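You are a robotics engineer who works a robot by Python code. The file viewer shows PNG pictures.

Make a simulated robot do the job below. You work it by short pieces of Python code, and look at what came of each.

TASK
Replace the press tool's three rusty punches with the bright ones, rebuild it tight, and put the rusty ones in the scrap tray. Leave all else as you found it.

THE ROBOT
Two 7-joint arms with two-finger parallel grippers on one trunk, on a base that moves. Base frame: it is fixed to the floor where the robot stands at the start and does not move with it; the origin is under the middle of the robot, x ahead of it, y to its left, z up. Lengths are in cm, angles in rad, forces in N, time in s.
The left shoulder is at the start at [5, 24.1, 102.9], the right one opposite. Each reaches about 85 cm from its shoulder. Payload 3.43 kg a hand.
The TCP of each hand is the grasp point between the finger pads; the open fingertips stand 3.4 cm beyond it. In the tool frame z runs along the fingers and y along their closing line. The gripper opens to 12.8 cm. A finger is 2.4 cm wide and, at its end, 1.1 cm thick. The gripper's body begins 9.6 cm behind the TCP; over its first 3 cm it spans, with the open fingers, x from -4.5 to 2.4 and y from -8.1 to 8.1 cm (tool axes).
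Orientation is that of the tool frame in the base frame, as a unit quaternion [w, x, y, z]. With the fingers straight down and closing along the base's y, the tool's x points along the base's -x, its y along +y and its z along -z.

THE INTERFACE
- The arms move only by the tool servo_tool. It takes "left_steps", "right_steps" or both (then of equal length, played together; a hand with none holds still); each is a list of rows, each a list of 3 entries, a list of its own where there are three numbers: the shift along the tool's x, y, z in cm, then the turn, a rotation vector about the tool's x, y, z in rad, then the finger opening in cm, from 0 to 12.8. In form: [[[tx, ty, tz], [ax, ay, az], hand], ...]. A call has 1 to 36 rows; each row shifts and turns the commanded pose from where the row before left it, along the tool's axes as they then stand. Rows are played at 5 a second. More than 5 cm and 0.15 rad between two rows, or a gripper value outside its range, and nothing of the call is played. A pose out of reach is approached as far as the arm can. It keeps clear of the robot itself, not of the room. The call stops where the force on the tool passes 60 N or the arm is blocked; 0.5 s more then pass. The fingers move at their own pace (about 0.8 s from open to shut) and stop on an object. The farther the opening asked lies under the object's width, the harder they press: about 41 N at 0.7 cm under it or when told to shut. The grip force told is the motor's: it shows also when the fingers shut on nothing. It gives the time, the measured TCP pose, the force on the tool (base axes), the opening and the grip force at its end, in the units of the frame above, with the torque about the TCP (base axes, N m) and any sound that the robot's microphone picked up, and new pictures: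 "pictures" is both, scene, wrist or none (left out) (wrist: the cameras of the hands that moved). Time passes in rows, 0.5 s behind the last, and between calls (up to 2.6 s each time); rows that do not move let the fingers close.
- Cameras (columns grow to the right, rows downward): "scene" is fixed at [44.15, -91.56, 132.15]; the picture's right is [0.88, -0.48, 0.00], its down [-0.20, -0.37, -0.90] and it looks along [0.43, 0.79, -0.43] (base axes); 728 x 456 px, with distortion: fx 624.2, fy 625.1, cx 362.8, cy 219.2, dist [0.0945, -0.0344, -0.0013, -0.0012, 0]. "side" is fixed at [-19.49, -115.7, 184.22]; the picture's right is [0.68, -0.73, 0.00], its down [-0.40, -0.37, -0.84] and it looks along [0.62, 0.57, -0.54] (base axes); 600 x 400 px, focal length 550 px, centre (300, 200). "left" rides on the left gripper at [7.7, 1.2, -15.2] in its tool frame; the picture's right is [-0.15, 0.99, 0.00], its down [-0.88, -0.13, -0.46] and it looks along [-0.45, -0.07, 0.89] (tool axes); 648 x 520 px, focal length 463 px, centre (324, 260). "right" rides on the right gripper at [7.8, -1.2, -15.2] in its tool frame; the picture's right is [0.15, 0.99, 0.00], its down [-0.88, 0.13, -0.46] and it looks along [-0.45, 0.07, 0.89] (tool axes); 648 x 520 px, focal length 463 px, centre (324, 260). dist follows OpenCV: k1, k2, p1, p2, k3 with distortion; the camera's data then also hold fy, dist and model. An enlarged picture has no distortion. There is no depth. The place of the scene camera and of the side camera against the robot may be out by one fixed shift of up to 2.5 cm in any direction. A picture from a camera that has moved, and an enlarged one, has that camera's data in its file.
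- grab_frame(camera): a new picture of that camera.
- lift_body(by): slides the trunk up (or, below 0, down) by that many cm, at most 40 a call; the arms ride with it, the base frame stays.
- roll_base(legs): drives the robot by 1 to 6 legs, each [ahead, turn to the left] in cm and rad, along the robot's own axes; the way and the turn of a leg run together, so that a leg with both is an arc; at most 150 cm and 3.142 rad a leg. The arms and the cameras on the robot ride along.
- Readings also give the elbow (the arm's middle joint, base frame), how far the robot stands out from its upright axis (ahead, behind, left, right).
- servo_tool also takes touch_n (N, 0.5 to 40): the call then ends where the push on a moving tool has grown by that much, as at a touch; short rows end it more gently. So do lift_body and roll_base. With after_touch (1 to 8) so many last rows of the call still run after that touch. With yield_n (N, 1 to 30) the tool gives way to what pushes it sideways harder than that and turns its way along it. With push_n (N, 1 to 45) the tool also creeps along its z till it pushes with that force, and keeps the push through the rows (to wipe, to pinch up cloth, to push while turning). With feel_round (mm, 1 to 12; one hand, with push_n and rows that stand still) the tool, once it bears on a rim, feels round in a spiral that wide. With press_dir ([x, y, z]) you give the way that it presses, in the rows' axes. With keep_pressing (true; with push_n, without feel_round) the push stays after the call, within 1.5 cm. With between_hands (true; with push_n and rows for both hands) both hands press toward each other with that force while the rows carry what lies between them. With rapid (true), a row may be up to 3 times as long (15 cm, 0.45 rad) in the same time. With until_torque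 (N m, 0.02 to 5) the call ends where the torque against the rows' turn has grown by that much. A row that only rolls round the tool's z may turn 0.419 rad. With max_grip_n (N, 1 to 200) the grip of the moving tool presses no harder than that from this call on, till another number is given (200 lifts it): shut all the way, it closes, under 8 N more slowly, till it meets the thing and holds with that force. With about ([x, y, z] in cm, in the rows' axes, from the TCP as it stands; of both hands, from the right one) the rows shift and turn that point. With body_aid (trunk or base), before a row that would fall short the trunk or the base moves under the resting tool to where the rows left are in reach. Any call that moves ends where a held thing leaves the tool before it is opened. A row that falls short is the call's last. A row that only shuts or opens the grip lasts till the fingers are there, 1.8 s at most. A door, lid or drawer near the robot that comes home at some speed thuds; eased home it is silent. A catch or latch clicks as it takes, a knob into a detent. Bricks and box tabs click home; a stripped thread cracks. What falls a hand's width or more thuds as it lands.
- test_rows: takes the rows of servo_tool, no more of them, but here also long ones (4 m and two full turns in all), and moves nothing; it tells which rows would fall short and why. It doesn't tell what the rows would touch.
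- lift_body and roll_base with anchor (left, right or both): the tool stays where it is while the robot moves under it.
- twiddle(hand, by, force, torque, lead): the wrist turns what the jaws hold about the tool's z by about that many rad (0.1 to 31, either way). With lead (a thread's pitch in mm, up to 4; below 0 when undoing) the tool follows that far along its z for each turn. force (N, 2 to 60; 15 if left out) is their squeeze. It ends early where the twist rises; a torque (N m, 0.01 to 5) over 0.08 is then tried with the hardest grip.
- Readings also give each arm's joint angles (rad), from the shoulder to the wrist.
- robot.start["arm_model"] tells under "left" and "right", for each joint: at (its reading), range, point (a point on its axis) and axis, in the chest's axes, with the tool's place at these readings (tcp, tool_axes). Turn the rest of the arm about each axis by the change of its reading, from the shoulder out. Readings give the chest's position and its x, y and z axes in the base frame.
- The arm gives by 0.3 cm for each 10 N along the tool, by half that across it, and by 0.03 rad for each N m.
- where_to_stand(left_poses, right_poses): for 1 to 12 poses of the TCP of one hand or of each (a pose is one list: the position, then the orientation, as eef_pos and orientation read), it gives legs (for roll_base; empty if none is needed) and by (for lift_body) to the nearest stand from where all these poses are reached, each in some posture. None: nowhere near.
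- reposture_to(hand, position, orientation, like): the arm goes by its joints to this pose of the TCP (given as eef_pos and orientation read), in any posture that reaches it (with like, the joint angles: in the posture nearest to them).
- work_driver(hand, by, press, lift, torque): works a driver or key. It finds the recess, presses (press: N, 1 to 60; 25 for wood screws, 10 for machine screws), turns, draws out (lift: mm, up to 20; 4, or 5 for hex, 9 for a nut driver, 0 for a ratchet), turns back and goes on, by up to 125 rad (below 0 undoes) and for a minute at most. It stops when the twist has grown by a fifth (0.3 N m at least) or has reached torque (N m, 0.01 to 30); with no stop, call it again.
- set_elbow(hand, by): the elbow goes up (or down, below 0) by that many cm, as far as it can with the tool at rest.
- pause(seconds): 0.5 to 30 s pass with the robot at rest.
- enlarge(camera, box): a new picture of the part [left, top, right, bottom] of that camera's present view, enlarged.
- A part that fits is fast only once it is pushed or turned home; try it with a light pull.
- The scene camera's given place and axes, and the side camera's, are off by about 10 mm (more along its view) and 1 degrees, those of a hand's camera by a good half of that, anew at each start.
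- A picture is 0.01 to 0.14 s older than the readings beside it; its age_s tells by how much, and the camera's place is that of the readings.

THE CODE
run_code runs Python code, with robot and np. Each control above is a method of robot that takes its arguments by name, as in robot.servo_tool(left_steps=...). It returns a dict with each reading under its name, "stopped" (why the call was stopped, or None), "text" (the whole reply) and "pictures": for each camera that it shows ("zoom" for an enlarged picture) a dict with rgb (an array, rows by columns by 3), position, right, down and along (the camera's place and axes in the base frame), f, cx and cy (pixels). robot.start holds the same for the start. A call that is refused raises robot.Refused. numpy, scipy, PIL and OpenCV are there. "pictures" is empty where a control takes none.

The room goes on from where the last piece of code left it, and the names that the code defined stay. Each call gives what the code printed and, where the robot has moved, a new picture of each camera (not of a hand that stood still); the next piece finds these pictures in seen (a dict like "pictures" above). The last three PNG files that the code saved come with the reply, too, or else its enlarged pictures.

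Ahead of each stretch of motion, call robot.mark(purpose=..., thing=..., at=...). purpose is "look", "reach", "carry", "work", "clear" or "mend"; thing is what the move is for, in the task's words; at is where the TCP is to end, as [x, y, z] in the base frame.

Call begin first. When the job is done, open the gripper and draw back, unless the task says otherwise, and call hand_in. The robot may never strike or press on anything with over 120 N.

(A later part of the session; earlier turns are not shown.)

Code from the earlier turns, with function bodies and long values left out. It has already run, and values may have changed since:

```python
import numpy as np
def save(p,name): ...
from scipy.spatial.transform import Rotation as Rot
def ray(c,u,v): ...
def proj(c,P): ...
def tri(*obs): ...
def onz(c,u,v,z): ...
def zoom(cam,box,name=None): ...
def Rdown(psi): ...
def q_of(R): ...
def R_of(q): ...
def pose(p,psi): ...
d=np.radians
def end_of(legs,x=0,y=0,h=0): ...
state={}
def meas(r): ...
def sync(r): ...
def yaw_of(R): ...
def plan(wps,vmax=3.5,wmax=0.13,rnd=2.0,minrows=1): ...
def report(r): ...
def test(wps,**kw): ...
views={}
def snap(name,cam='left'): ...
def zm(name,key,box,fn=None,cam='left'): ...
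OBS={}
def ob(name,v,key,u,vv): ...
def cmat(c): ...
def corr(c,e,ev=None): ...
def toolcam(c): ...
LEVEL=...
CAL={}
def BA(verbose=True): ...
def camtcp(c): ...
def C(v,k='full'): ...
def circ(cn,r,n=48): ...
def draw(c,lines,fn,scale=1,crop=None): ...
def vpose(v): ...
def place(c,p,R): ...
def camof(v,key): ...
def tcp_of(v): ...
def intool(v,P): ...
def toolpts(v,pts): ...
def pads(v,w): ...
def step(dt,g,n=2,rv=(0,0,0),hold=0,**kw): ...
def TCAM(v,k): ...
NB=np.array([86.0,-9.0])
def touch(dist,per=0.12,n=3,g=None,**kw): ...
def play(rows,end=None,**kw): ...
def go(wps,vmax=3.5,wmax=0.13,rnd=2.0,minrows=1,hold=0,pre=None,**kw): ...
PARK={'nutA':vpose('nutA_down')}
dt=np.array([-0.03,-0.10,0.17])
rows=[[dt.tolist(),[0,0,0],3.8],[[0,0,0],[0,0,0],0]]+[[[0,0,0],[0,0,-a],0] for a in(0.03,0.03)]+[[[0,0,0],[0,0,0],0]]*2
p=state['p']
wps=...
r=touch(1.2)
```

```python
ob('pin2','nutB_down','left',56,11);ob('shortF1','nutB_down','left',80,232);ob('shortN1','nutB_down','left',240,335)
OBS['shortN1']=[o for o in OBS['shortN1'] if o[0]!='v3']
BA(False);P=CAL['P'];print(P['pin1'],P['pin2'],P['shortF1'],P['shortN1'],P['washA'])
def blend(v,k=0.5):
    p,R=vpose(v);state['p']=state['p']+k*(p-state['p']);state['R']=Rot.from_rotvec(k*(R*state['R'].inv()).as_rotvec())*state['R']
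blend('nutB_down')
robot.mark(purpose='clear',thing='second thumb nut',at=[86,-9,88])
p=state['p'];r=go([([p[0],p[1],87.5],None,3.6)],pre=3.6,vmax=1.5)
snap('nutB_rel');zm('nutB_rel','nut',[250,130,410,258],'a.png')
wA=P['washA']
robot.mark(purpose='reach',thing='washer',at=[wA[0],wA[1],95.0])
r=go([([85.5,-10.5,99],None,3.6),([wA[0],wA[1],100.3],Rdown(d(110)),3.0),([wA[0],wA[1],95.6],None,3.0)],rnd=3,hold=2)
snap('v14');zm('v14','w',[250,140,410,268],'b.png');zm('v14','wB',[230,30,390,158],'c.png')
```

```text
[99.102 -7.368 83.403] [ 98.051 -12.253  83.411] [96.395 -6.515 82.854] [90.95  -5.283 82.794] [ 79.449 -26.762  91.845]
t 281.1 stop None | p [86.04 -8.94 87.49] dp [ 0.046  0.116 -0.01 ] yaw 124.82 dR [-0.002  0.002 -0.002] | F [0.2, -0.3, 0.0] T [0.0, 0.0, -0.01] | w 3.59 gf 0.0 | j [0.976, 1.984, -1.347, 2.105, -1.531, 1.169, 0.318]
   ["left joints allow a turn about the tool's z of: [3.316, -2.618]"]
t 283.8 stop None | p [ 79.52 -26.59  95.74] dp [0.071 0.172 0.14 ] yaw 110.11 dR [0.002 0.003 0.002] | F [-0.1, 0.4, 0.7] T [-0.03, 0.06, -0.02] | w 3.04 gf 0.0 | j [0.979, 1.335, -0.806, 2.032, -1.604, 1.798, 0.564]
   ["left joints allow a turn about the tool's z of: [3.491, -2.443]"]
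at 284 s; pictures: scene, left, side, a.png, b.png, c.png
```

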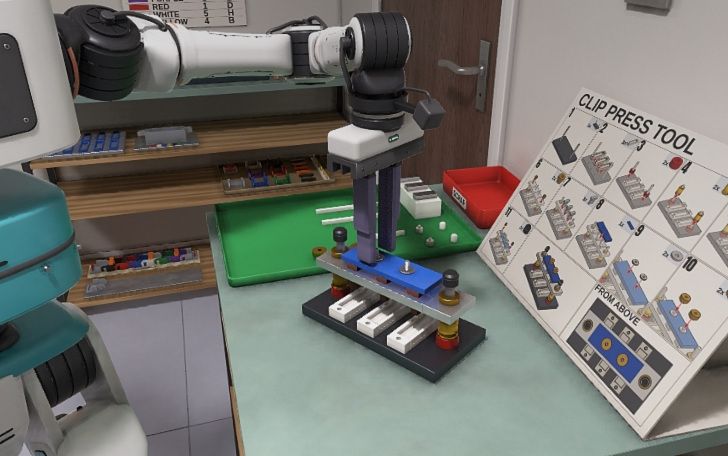

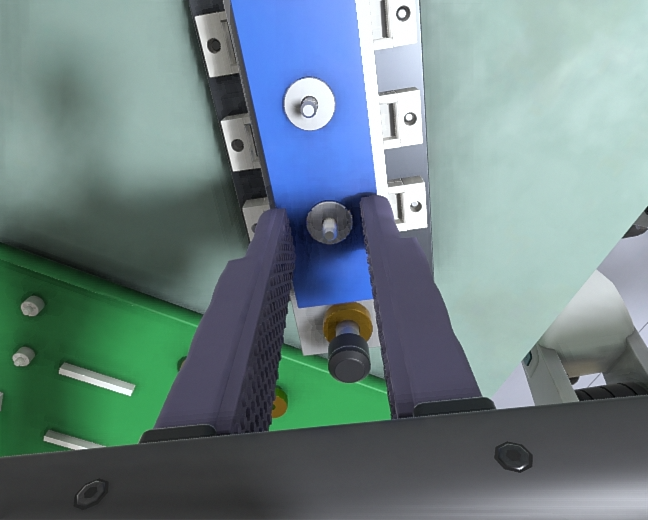

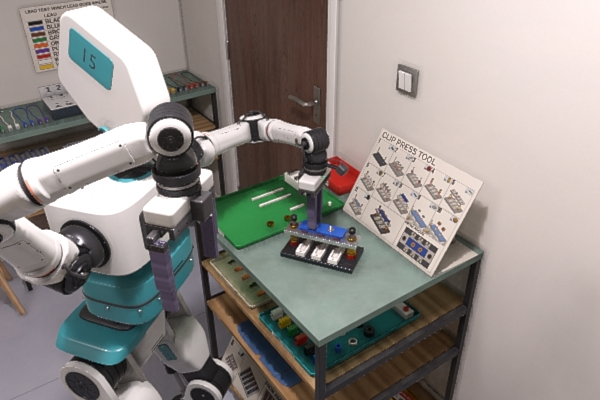

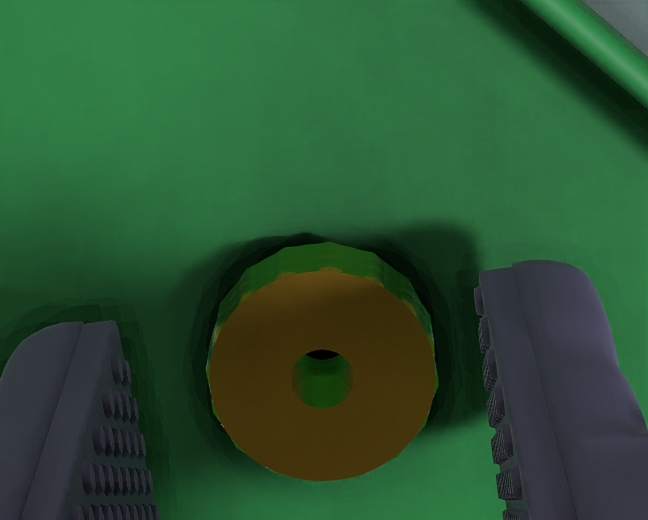

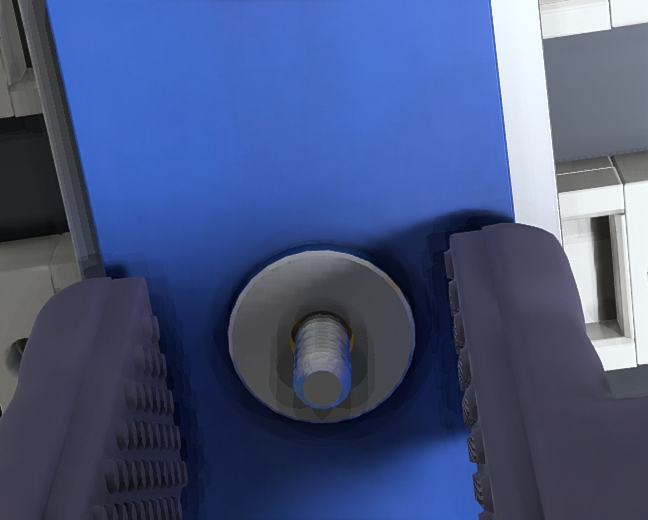

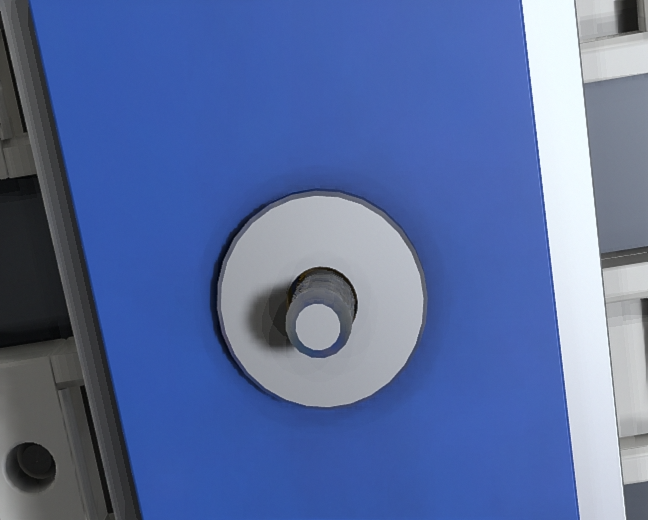

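```python
ob('washA','v14','w',322,337);ob('studA','v14','w',323,389);ob('washB','v14','wB',322,300);ob('studB','v14','wB',318,326.5)
LEVEL+=[('washA','washB'),('studA','studB'),('shortF1','shortN1')]
BA(False);P=CAL['P'];e=intool('v14',P['washA']);print(e,P['washA'],P['washB'],P['studA'],P['studB'])
def slide_touch(dt,dist,per=0.1,n=2.5,g=None,**kw):
    """small sideways correction blended in the first rows, then straight down to a touch"""
    g=state['g'] if g is None else g
    N=int(np.ceil(dist/per));rows=[[[dt[0]/2*(i<2),dt[1]/2*(i<2),dist/N],[0,0,0],g] for i in range(N)]
    return play(rows,(state['p']+state['R'].apply([dt[0],dt[1],dist]),state['R'],g),touch_n=n,**kw)
r=slide_touch(e,1.1)
snap('v15');zm('v15','w',[250,140,410,268],'a.png');zm('v15','scene',[335,215,456,290],'b.png',cam='scene')
```

```text
[0.083 0.108 3.793] [ 79.447 -26.767  91.865] [ 81.221 -31.429  91.865] [ 79.443 -26.741  93.131] [ 81.19  -31.396  93.13 ]
t 285.9 stop stopped in row 8 (left hand): the force on the tool changed by as much as was asked; the commanded pose now lies on the row's line, as far along as the tool got | p [ 79.43 -26.72  95.02] dp [0.054 0.157 0.52 ] yaw 110.11 dR [0.002 0.003 0.002] | F [-0.1, -0.6, 0.4] T [-0.02, 0.01, 0.02] | w 3.04 gf 0.0 | j [0.972, 1.333, -0.829, 2.033, -1.618, 1.77, 0.567]
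   ["left joints allow a turn about the tool's z of: [3.491, -2.443]", "stopped in row 8 (left hand): the force on the tool changed by as much as was asked; the commanded pose now lies on the row's line, as far along as the tool got"]
at 286 s; pictures: scene, left, side, a.png, b.png
```

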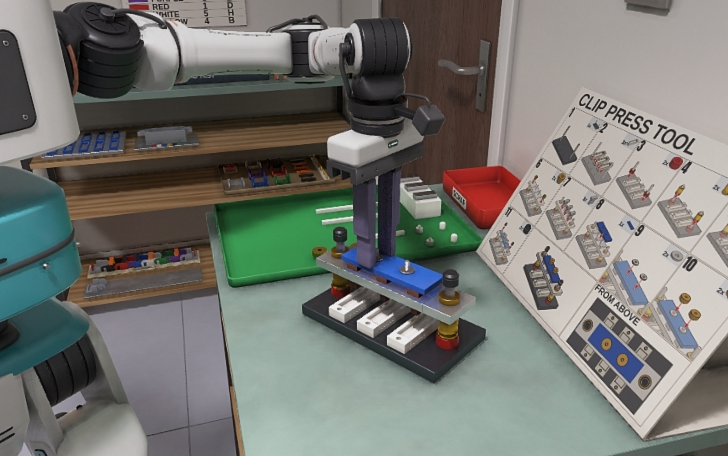

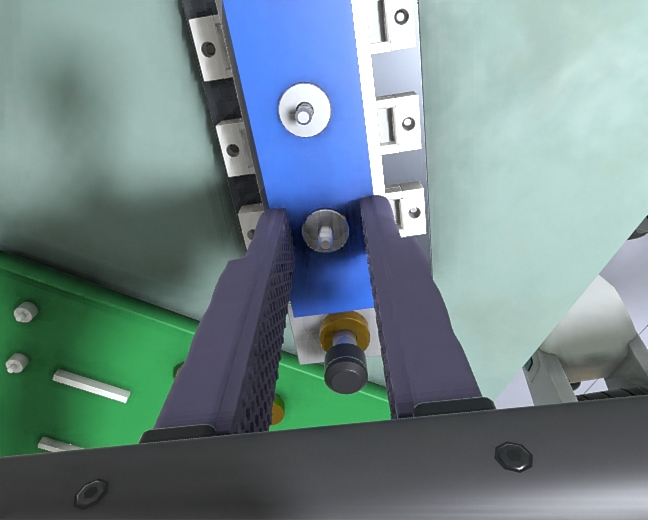

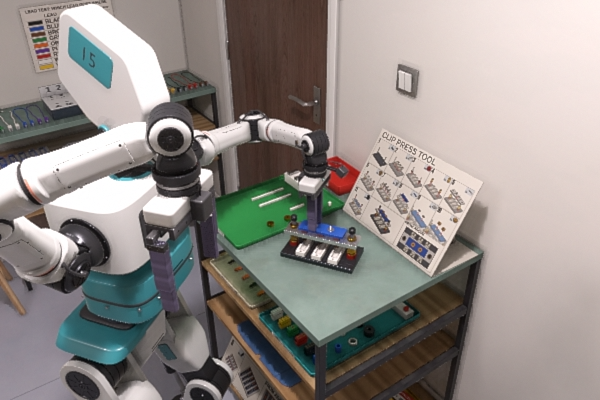

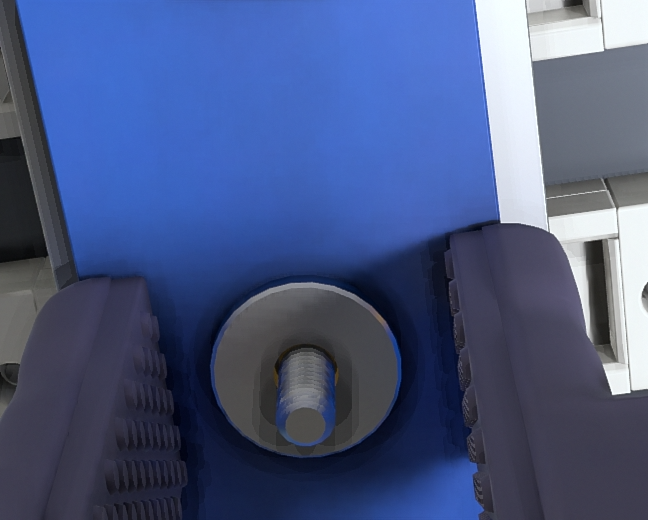

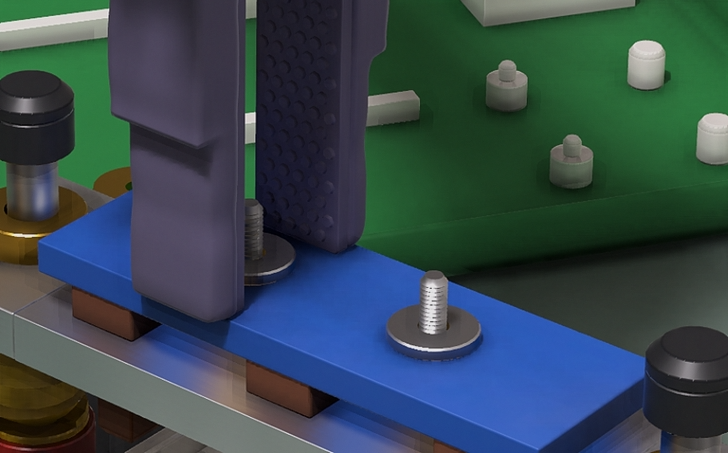

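```python
ob('washA','v15','w',305.5,369.5);ob('studA','v15','w',305.5,425)
r=step([0,0,0],0,n=1,hold=1,max_grip_n=12)
snap('v16');zm('v16','w',[250,140,410,268],'c.png')
robot.mark(purpose='carry',thing='washer',at=[99.1,-7.37,86.4])
if 1.7<r['left_gripper_width']<2.2:
    p=state['p'];r=go([([p[0],p[1],p[2]+2.2],None,0)],vmax=0.8)
snap('v17');zm('v17','w',[250,140,410,268],'a.png');zm('v17','scene',[335,215,456,290],'b.png',cam='scene')
```

```text
t 287.6 stop None | p [ 79.43 -26.75  95.03] dp [0.054 0.127 0.01 ] yaw 109.95 dR [ 0.004  0.002 -0.001] | F [-0.3, 0.0, 1.1] T [0.01, -0.02, 0.0] | w 1.91 gf 10.7 | j [0.974, 1.332, -0.829, 2.033, -1.62, 1.773, 0.562]
   ["left joints allow a turn about the tool's z of: [3.491, -2.443]"]
t 288.8 stop None | p [ 79.5  -26.82  97.41] dp [0.124 0.057 0.19 ] yaw 109.95 dR [ 0.003  0.005 -0.001] | F [-0.6, -0.5, 0.3] T [-0.03, -0.02, -0.01] | w 1.91 gf 10.7 | j [1.021, 1.319, -0.801, 2.021, -1.585, 1.841, 0.565]
   ["left joints allow a turn about the tool's z of: [3.491, -2.443]"]
at 289 s; pictures: scene, left, side, c.png, a.png, b.png
```

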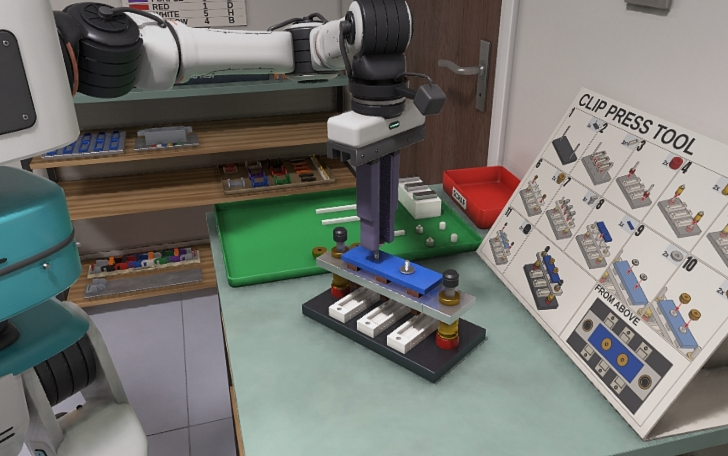

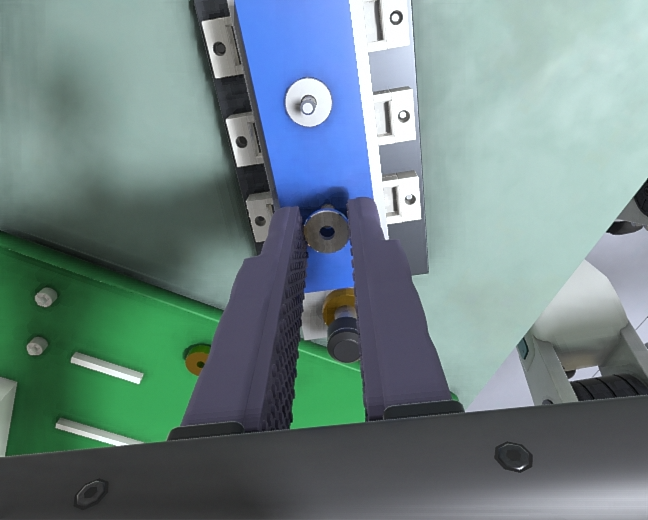

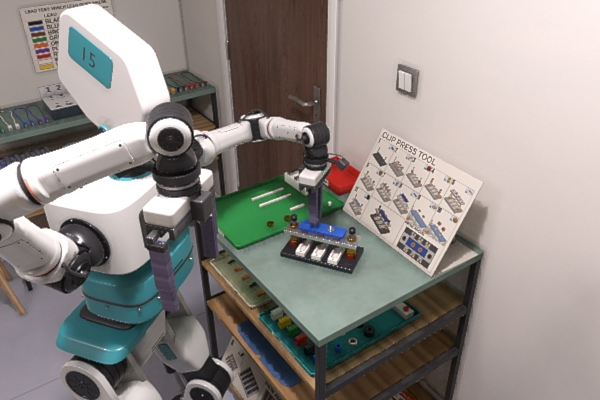

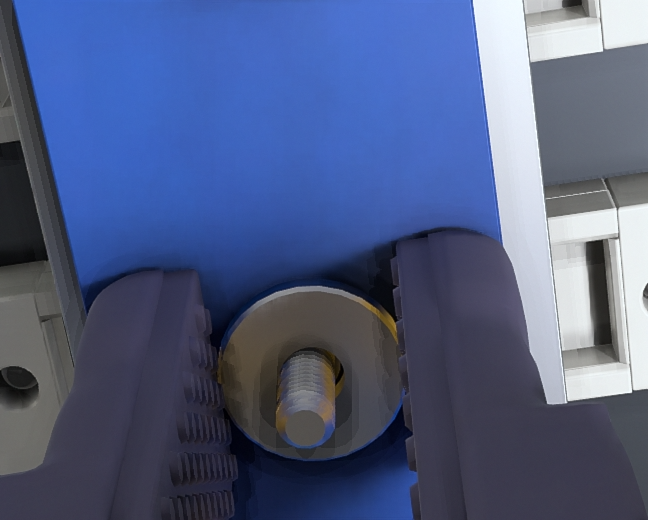

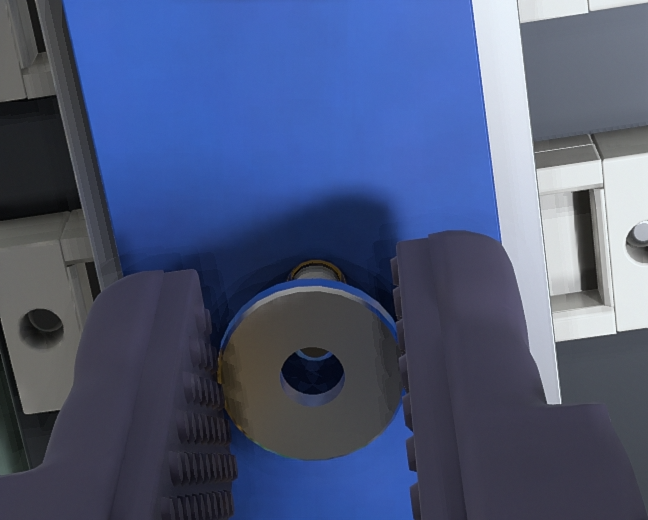

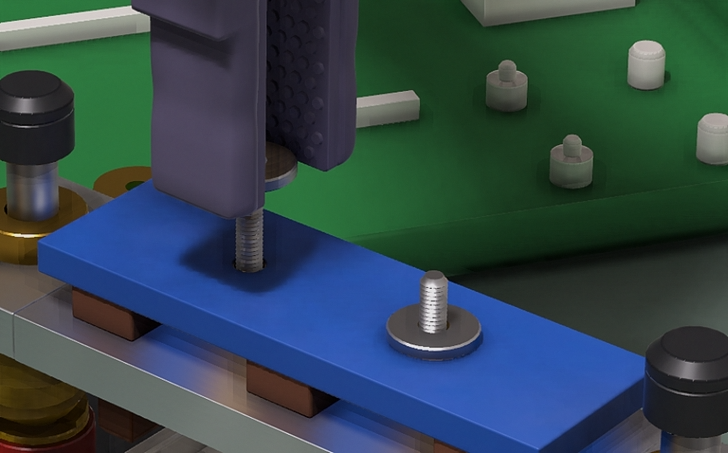

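```python
def held(v,k,u,vv,z): return onz(TCAM(v,k),u,vv,z)
hw=held('v17','w',312,373.5,3.13);print(hw)
P=CAL['P'];t=P['pin1']
r=go([([79.6,-26.5,99.5],None,0),([t[0]-2,t[1]-2,97],Rdown(d(115)),0),([t[0],t[1],90.8],None,0)],rnd=4,hold=1)
snap('v18');zm('v18','w',[250,120,410,248],'a.png');zm('v18','scene',[380,185,480,255],'b.png',cam='scene');zm('v18','rack',[100,200,300,420],'c.png')
```

```text
[-0.035 -0.01   3.13 ]
t 291.7 stop None | p [99.07 -7.34 90.9 ] dp [-0.027  0.03   0.1  ] yaw 115.16 dR [ 0.003 -0.002  0.003] | F [-0.4, 0.6, 0.3] T [-0.01, 0.0, -0.03] | w 1.91 gf 10.7 | j [0.887, 1.85, -1.134, 1.574, -1.395, 1.344, -0.246]
   ["left joints allow a turn about the tool's z of: [2.618, -3.316]"]
at 292 s; pictures: scene, left, side, a.png, b.png, c.png
```

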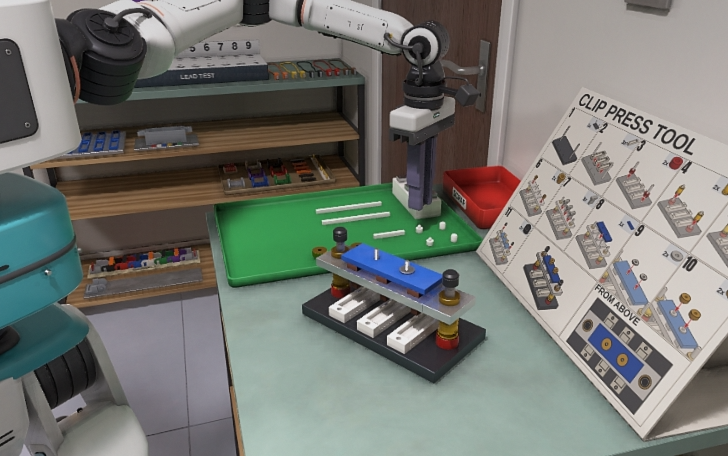

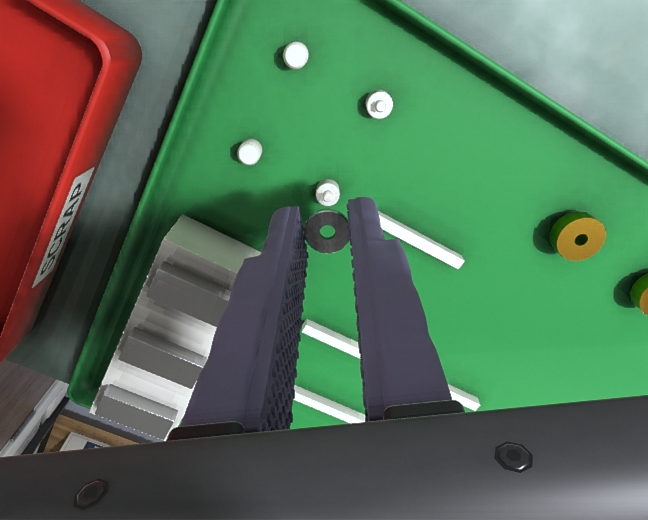

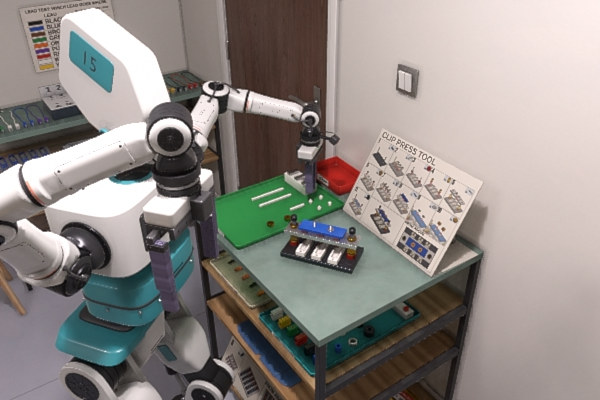

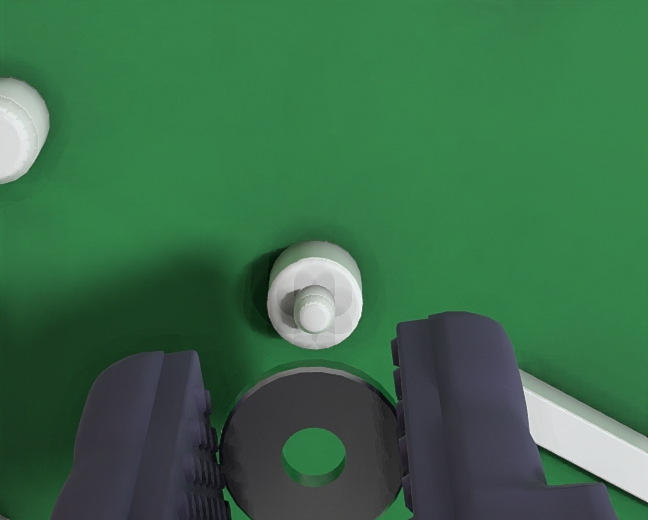

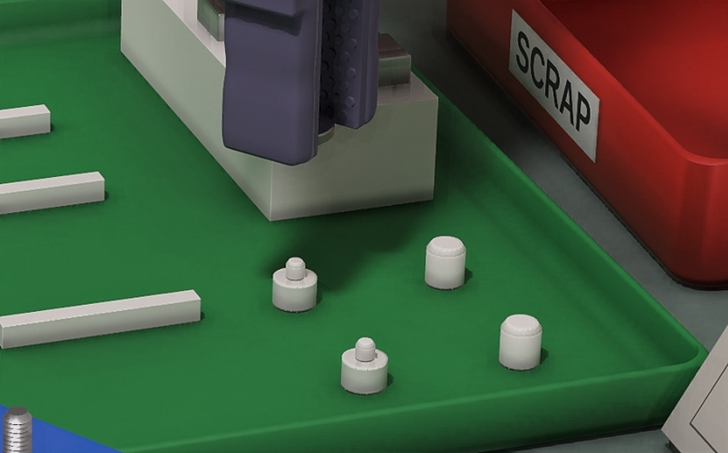

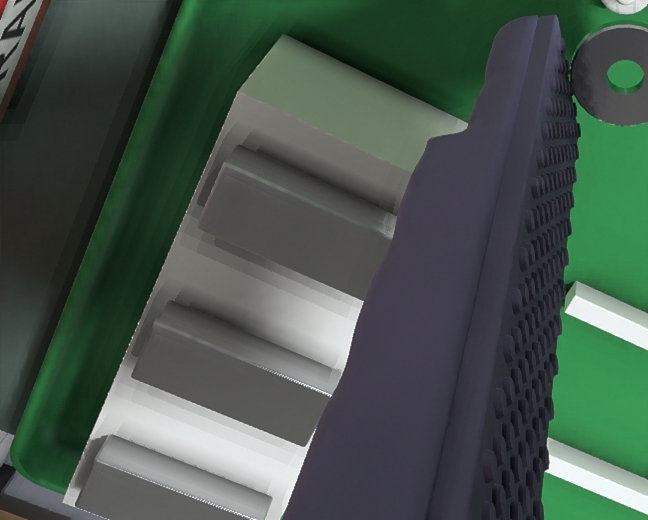

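```python
zm('v18','pins',[260,25,420,153],'a.png');zm('v18','nuts',[500,180,648,320],'b.png');zm('v18','scrap',[0,0,200,380],'c.png')
ob('pin1','v18','w',314.5,317);ob('ped1','v18','w',315.5,302.5)
views['S']['z']['8']=views['v18']['z']['scene'];ob('ped1','S','8',295,274.5)
ob('ped1','v11','pins',240,414);ob('ped2','v11','pins',286,191);ob('ped2','S','8',364.5,355)
```

```text
at 292 s; pictures: a.png, b.png, c.png
```

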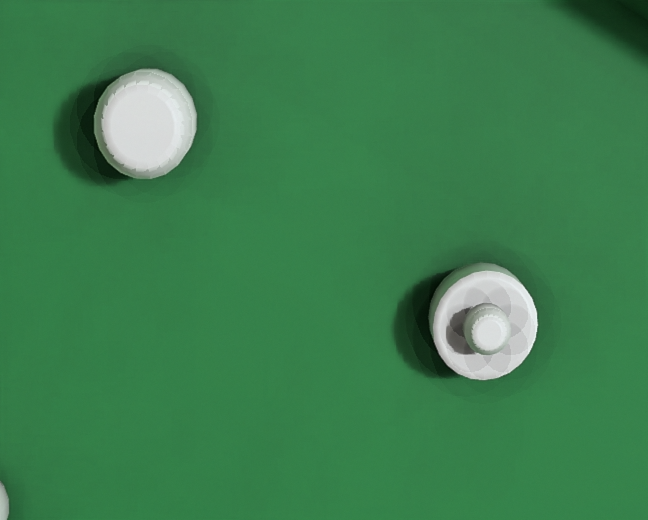

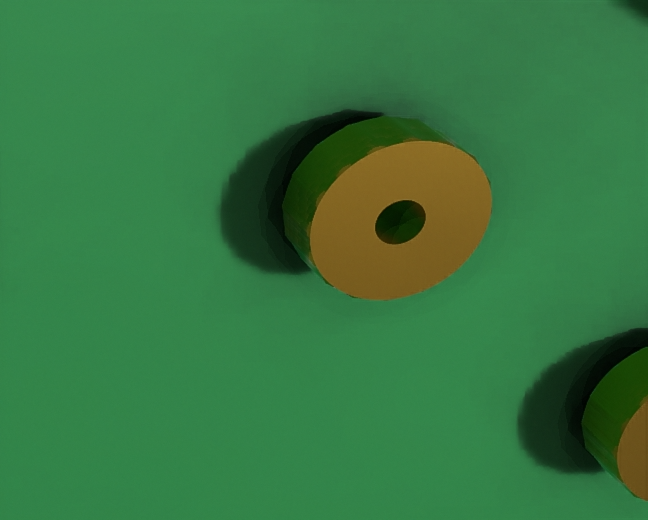

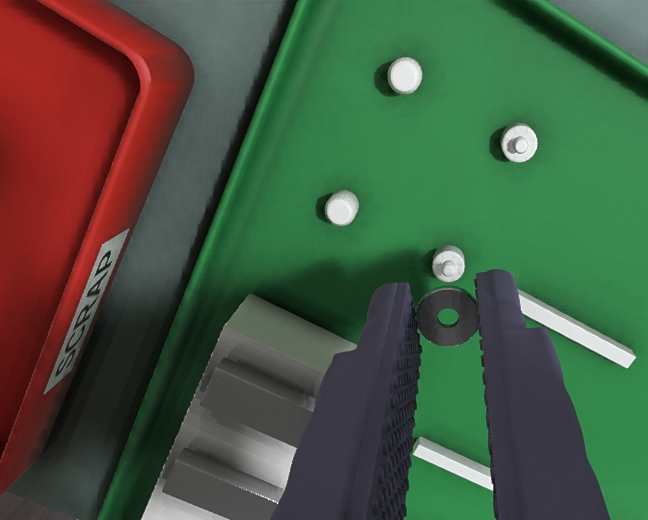

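```python
ob('pin2','v18','pins',487.5,331);ob('ped2','v18','pins',485.5,325.5);ob('peg2','v18','pins',141.5,127)
ob('pnutB','v18','nuts',400.5,222);ob('pnutB','nutB_rel','nut',323,378);ob('pnutA','nutA_rel','nut',309.5,391)
ob('pnutA','v17','full',281,401) if False else None
LEVEL+=[('ped1','ped2'),('pnutA','pnutB')]
ob('rackFNtop','v18','rack',238,91);ob('rackFNtop','S','8',437,96)
LEVEL+=[('rackFNtop','rackNtop')]
BA(False);P=CAL['P']
for n in('pin1','ped1','pin2','ped2','pnutA','pnutB','rackFNtop','rackNtop'):print(n,P[n],CAL['sd'][n])
print(CAL['eh'],CAL['ev']['v18'])
hw=held('v18','w',313,454,3.13);print(hw, intool('v18',P['pin1']))
def setstate(v):
    p,R=tcp_of(v);state.update(p=p,R=R)
def tcp_for(target,h,R): return np.array(target)-R.apply(h)
print(state['p'],tcp_of('v18')[0])
```

```text
pin1 [99.068 -7.385 83.473] [0.04  0.056 0.104]
ped1 [99.058 -7.419 83.075] [0.04  0.057 0.105]
pin2 [ 98.026 -12.273  83.477] [0.035 0.049 0.103]
ped2 [ 98.031 -12.287  83.079] [0.036 0.051 0.104]
pnutA [79.732 -7.327 83.642] [0.065 0.082 0.171]
pnutB [85.954 -9.093 83.642] [0.075 0.062 0.17 ]
rackFNtop [106.168  -3.76   85.386] [0.062 0.086 0.127]
rackNtop [101.298  -2.796  85.386] [0.07  0.099 0.128]
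[ 0.145 -0.164  0.508  0.002 -0.012 -0.006] [ 0.015  0.01  -0.01  -0.    -0.     0.   ]
[-0.03   0.001  3.13 ] [ 0.008 -0.01   7.309]
[99.097 -7.37  90.8  ] [99.036 -7.389 90.781]
at 292 s; pictures: none, as the robot has not moved
```

```python
def rel(v,target,R=None):
    """nominal aim that brings the true TCP from its place in view v to target"""
    p,Rv=tcp_of(v);pc,Rc=views[v]['cmd']
    return pc+(np.array(target)-p)
R=tcp_of('v18')[1]
tg=tcp_for(P['pin1'],[hw[0],hw[1],3.42+0.25],R);print(tg)
r=go([(rel('v18',tg),None,0)],vmax=1.5,hold=1)
snap('v19');zm('v19','w',[270,170,390,266],'a.png');zm('v19','scene',[380,185,480,255],'b.png',cam='scene');zm('v19','pins',[260,25,420,153],'c.png')
```

```text
[99.072 -7.415 87.143]
t 292.8 stop None | p [99.15 -7.5  87.35] dp [ 0.017 -0.104  0.189] yaw 115.16 dR [ 0.003 -0.002  0.003] | F [0.2, -0.3, 0.1] T [0.01, -0.01, 0.0] | w 1.91 gf 11.1 | j [0.852, 1.819, -1.203, 1.56, -1.4, 1.243, -0.246]
   ["left joints allow a turn about the tool's z of: [2.618, -3.142]"]
at 293 s; pictures: scene, left, side, a.png, b.png, c.png
```

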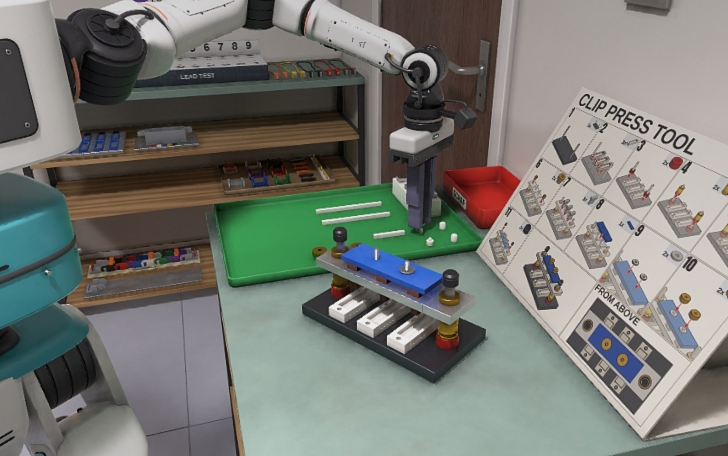

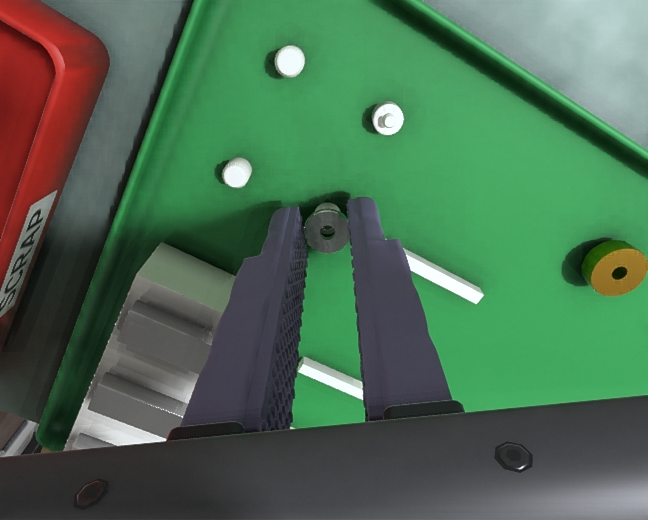

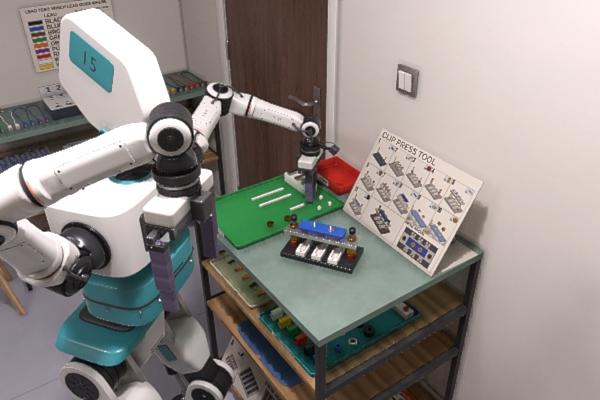

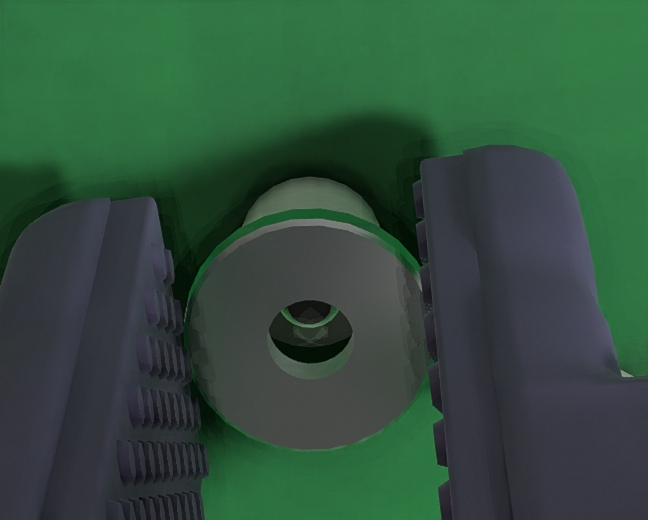

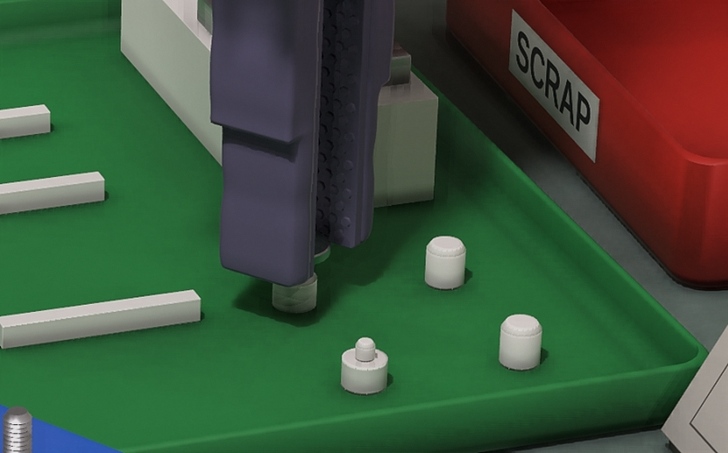

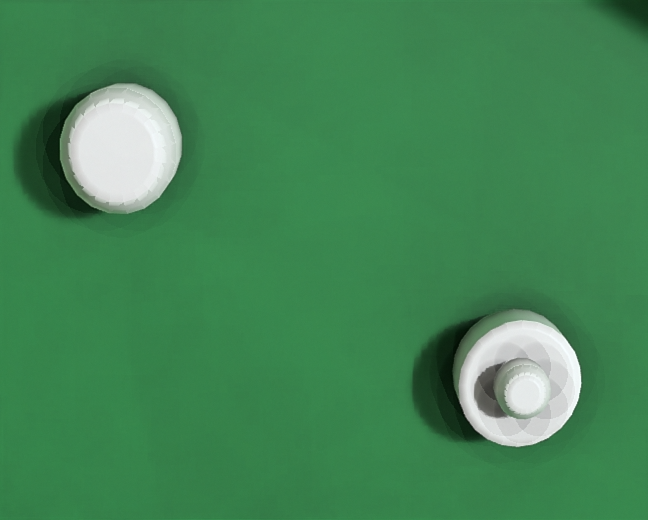

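```python
ob('pin2','v19','pins',523,392.5);ob('ped2','v19','pins',520,383);ob('peg2','v19','pins',114,154)
BA(False);P=CAL['P']
hw=held('v19','w',309.5,336,3.13);e=intool('v19',P['pin1'])-hw;print(hw,e,CAL['ev']['v19'])
draw(C('v19','w'),[circ(P['pin1'],0.16),circ(P['pin1']-[0,0,.15],0.25),circ(P['ped1'],0.6),circ(P['ped1']-[0,0,.72],0.6)],'a.png',2,(160,140,460,460))
r=slide_touch(e*0.8,1.2,n=2.0)
snap('v20');zm('v20','w',[270,170,390,266],'b.png')
```

```text
[-0.038  0.002  3.13 ] [ 0.027 -0.011  0.643] [-0.022  0.027  0.001  0.     0.    -0.   ]
t 295.1 stop stopped in row 9 (left hand): the force on the tool changed by as much as was asked; the commanded pose now lies on the row's line, as far along as the tool got | p [99.22 -7.52 86.61] dp [ 0.069 -0.108  0.649] yaw 115.16 dR [ 0.003 -0.002  0.003] | F [-0.2, 0.3, 1.0] T [0.0, -0.02, 0.01] | w 1.91 gf 10.5 | j [0.845, 1.81, -1.213, 1.552, -1.4, 1.225, -0.248]
   ["left joints allow a turn about the tool's z of: [2.618, -3.142]", "stopped in row 9 (left hand): the force on the tool changed by as much as was asked; the commanded pose now lies on the row's line, as far along as the tool got"]
at 295 s; pictures: scene, left, side, a.png, b.png
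```

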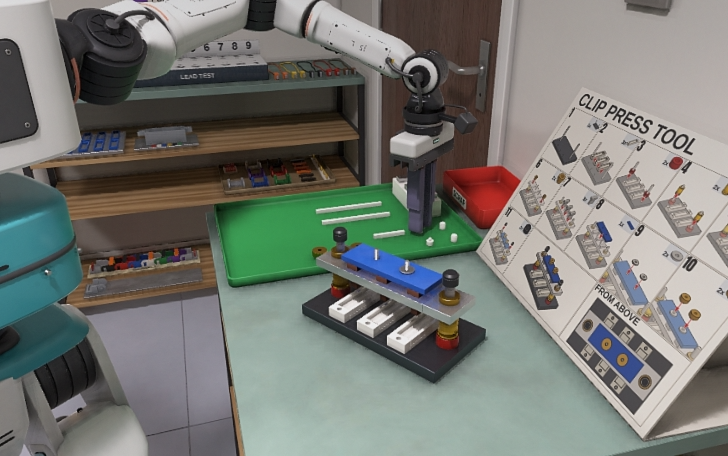

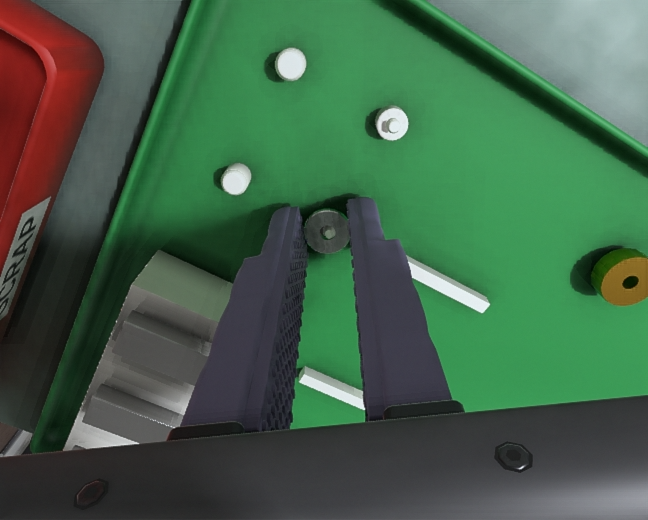

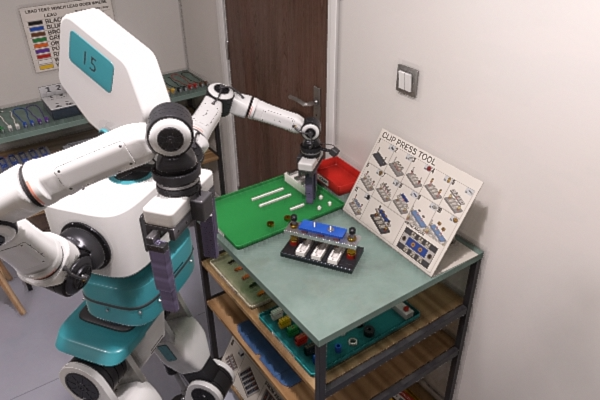

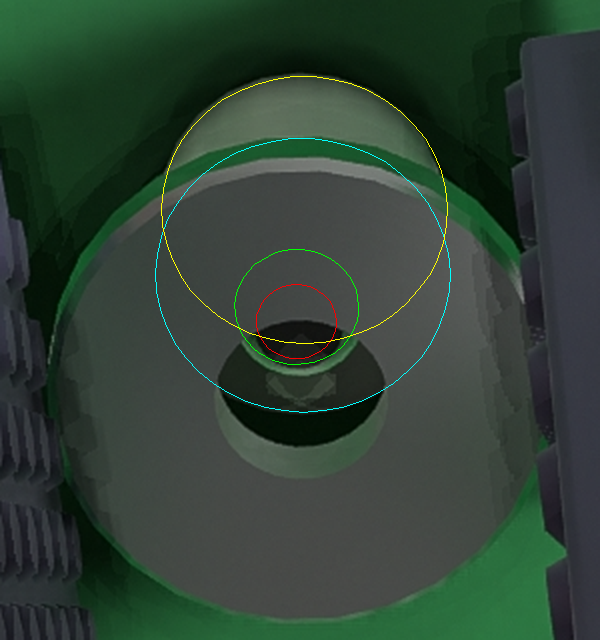

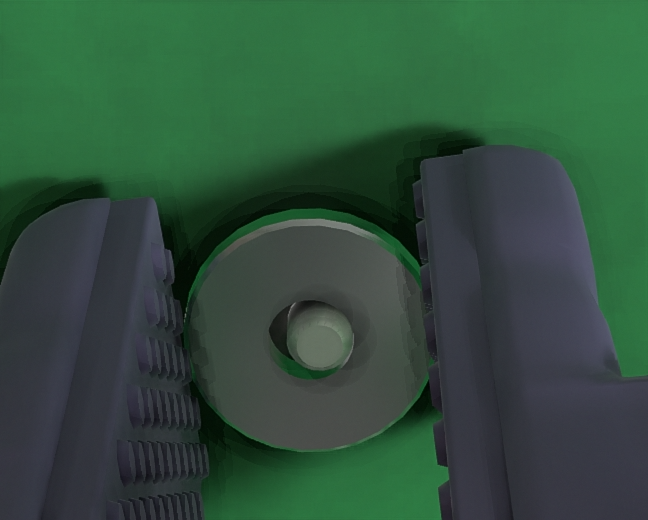

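```python
ob('pin1','v20','w',320,346)
PARK['washA']=vpose('v20');blend('v20')
robot.mark(purpose='clear',thing='washer',at=[99.15,-7.5,89])
p=state['p'];r=go([([p[0],p[1],88.2],None,2.8)],pre=2.8,vmax=1.5)
snap('wA_rel');zm('wA_rel','w',[250,130,410,258],'a.png')
wB=P['washB']
robot.mark(purpose='reach',thing='second washer',at=[wB[0],wB[1],95.0])
r=go([([p[0]-1,p[1]-1.5,97],None,2.8),([wB[0],wB[1],100.3],Rdown(d(110)),3.0),([wB[0],wB[1],95.7],None,3.0)],rnd=3,hold=1)
snap('v21');zm('v21','w',[250,140,410,268],'b.png');zm('v21','sA',[270,260,430,388],'c.png')
```

```text
t 296.3 stop None | p [99.12 -7.34 88.2 ] dp [-0.069  0.103  0.   ] yaw 115.16 dR [ 0.002 -0.001  0.002] | F [0.5, 1.0, 0.8] T [0.0, 0.0, 0.04] | w 2.8 gf 0.1 | j [0.853, 1.829, -1.178, 1.566, -1.396, 1.269, -0.246]
   ["left joints allow a turn about the tool's z of: [2.618, -3.316]"]
t 299.4 stop None | p [ 81.26 -31.35  95.75] dp [0.047 0.09  0.05 ] yaw 110.11 dR [-0.002  0.001  0.002] | F [-0.8, 0.2, -0.9] T [0.0, 0.0, -0.01] | w 2.92 gf 0.0 | j [1.237, 1.21, -1.045, 1.848, -1.625, 1.803, 0.522]
   ["left joints allow a turn about the tool's z of: [3.491, -2.443]"]
at 299 s; pictures: scene, left, side, a.png, b.png, c.png
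```

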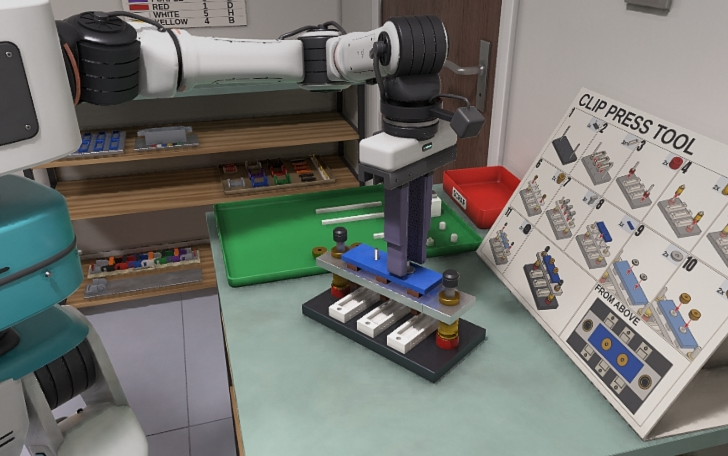

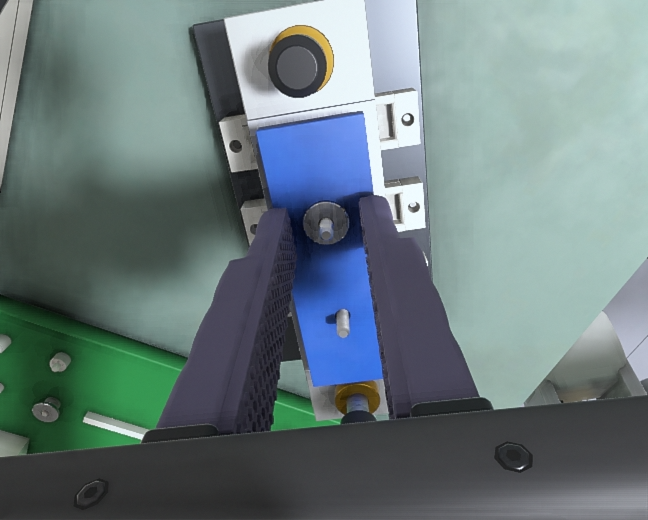

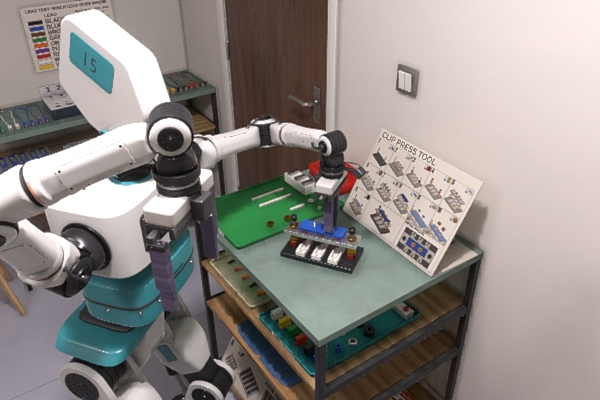

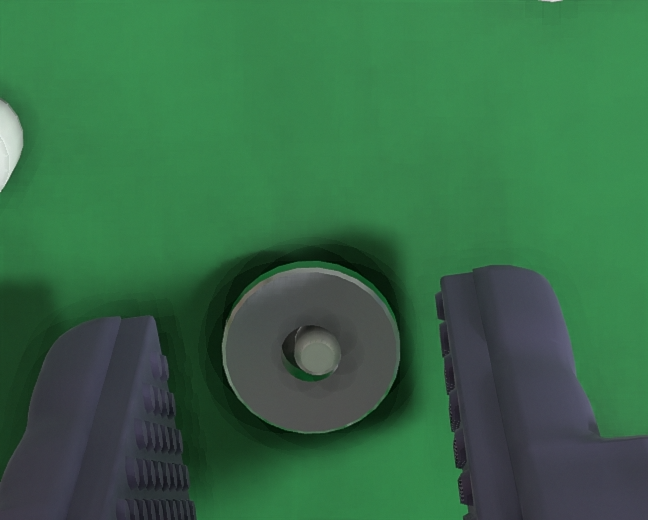

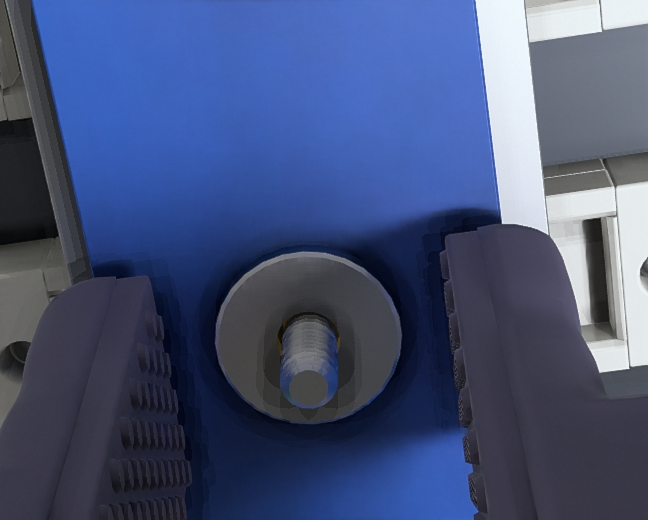

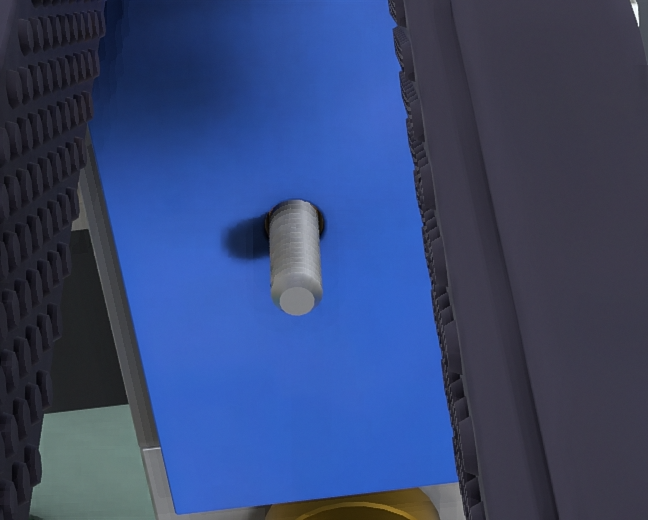

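```python
ob('washB','v21','w',308.5,338);ob('studB','v21','w',308,388.5);ob('studA','v21','sA',297,301);ob('blueFA','v21','sA',176,514)
ob('pwashA','wA_rel','w',311,350);ob('pin1','wA_rel','w',318,356.5)
ob('pwashA','v20','w',309.5,336)
BA(False);P=CAL['P'];e=intool('v21',P['washB']);print(e,P['pwashA'])
r=slide_touch(e*0.8,1.2)
snap('v22');zm('v22','w',[250,140,410,268],'c.png')
if r['stopped'] and abs(r['left_eef_pos'][2]-95.02)<0.2:
    r=step([0,0,0],0,n=1,hold=1,max_grip_n=12)
    robot.mark(purpose='carry',thing='second washer',at=[98.03,-12.27,86.55])
    if 1.7<r['left_gripper_width']<2.2:
        p=state['p'];r=go([([p[0],p[1],p[2]+2.2],None,0)],vmax=0.8)
snap('v23');zm('v23','w',[250,140,410,268],'a.png');zm('v23','scene',[335,215,456,290],'b.png',cam='scene')
```

```text
[ 0.068 -0.038  3.86 ] [99.157 -7.331 83.209]
t 301.6 stop stopped in row 9 (left hand): the force on the tool changed by as much as was asked; the commanded pose now lies on the row's line, as far along as the tool got | p [ 81.23 -31.45  95.  ] dp [-0.03   0.031  0.5  ] yaw 110.11 dR [-0.004  0.001  0.002] | F [-1.4, -0.3, 1.0] T [0.0, 0.0, 0.06] | w 2.92 gf 0.1 | j [1.223, 1.21, -1.049, 1.847, -1.634, 1.787, 0.518]
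   ["left joints allow a turn about the tool's z of: [3.491, -2.443]", "stopped in row 9 (left hand): the force on the tool changed by as much as was asked; the commanded pose now lies on the row's line, as far along as the tool got"]
t 303.2 stop None | p [ 81.3  -31.35  95.12] dp [0.04  0.131 0.12 ] yaw 110.11 dR [-0.004  0.001  0.002] | F [0.2, -0.3, -0.1] T [-0.01, -0.03, 0.01] | w 1.91 gf 7.7 | j [1.223, 1.211, -1.049, 1.85, -1.632, 1.785, 0.52]
   ["left joints allow a turn about the tool's z of: [3.491, -2.443]"]
t 304.5 stop None | p [ 81.22 -31.43  97.39] dp [-0.04   0.051  0.19 ] yaw 110.11 dR [-0.004  0.001  0.002] | F [0.2, 0.2, -0.3] T [-0.02, 0.04, -0.02] | w 1.91 gf 7.5 | j [1.267, 1.197, -1.026, 1.838, -1.609, 1.847, 0.524]
   ["left joints allow a turn about the tool's z of: [3.491, -2.443]"]
at 305 s; pictures: scene, left, side, c.png, a.png, b.png
```

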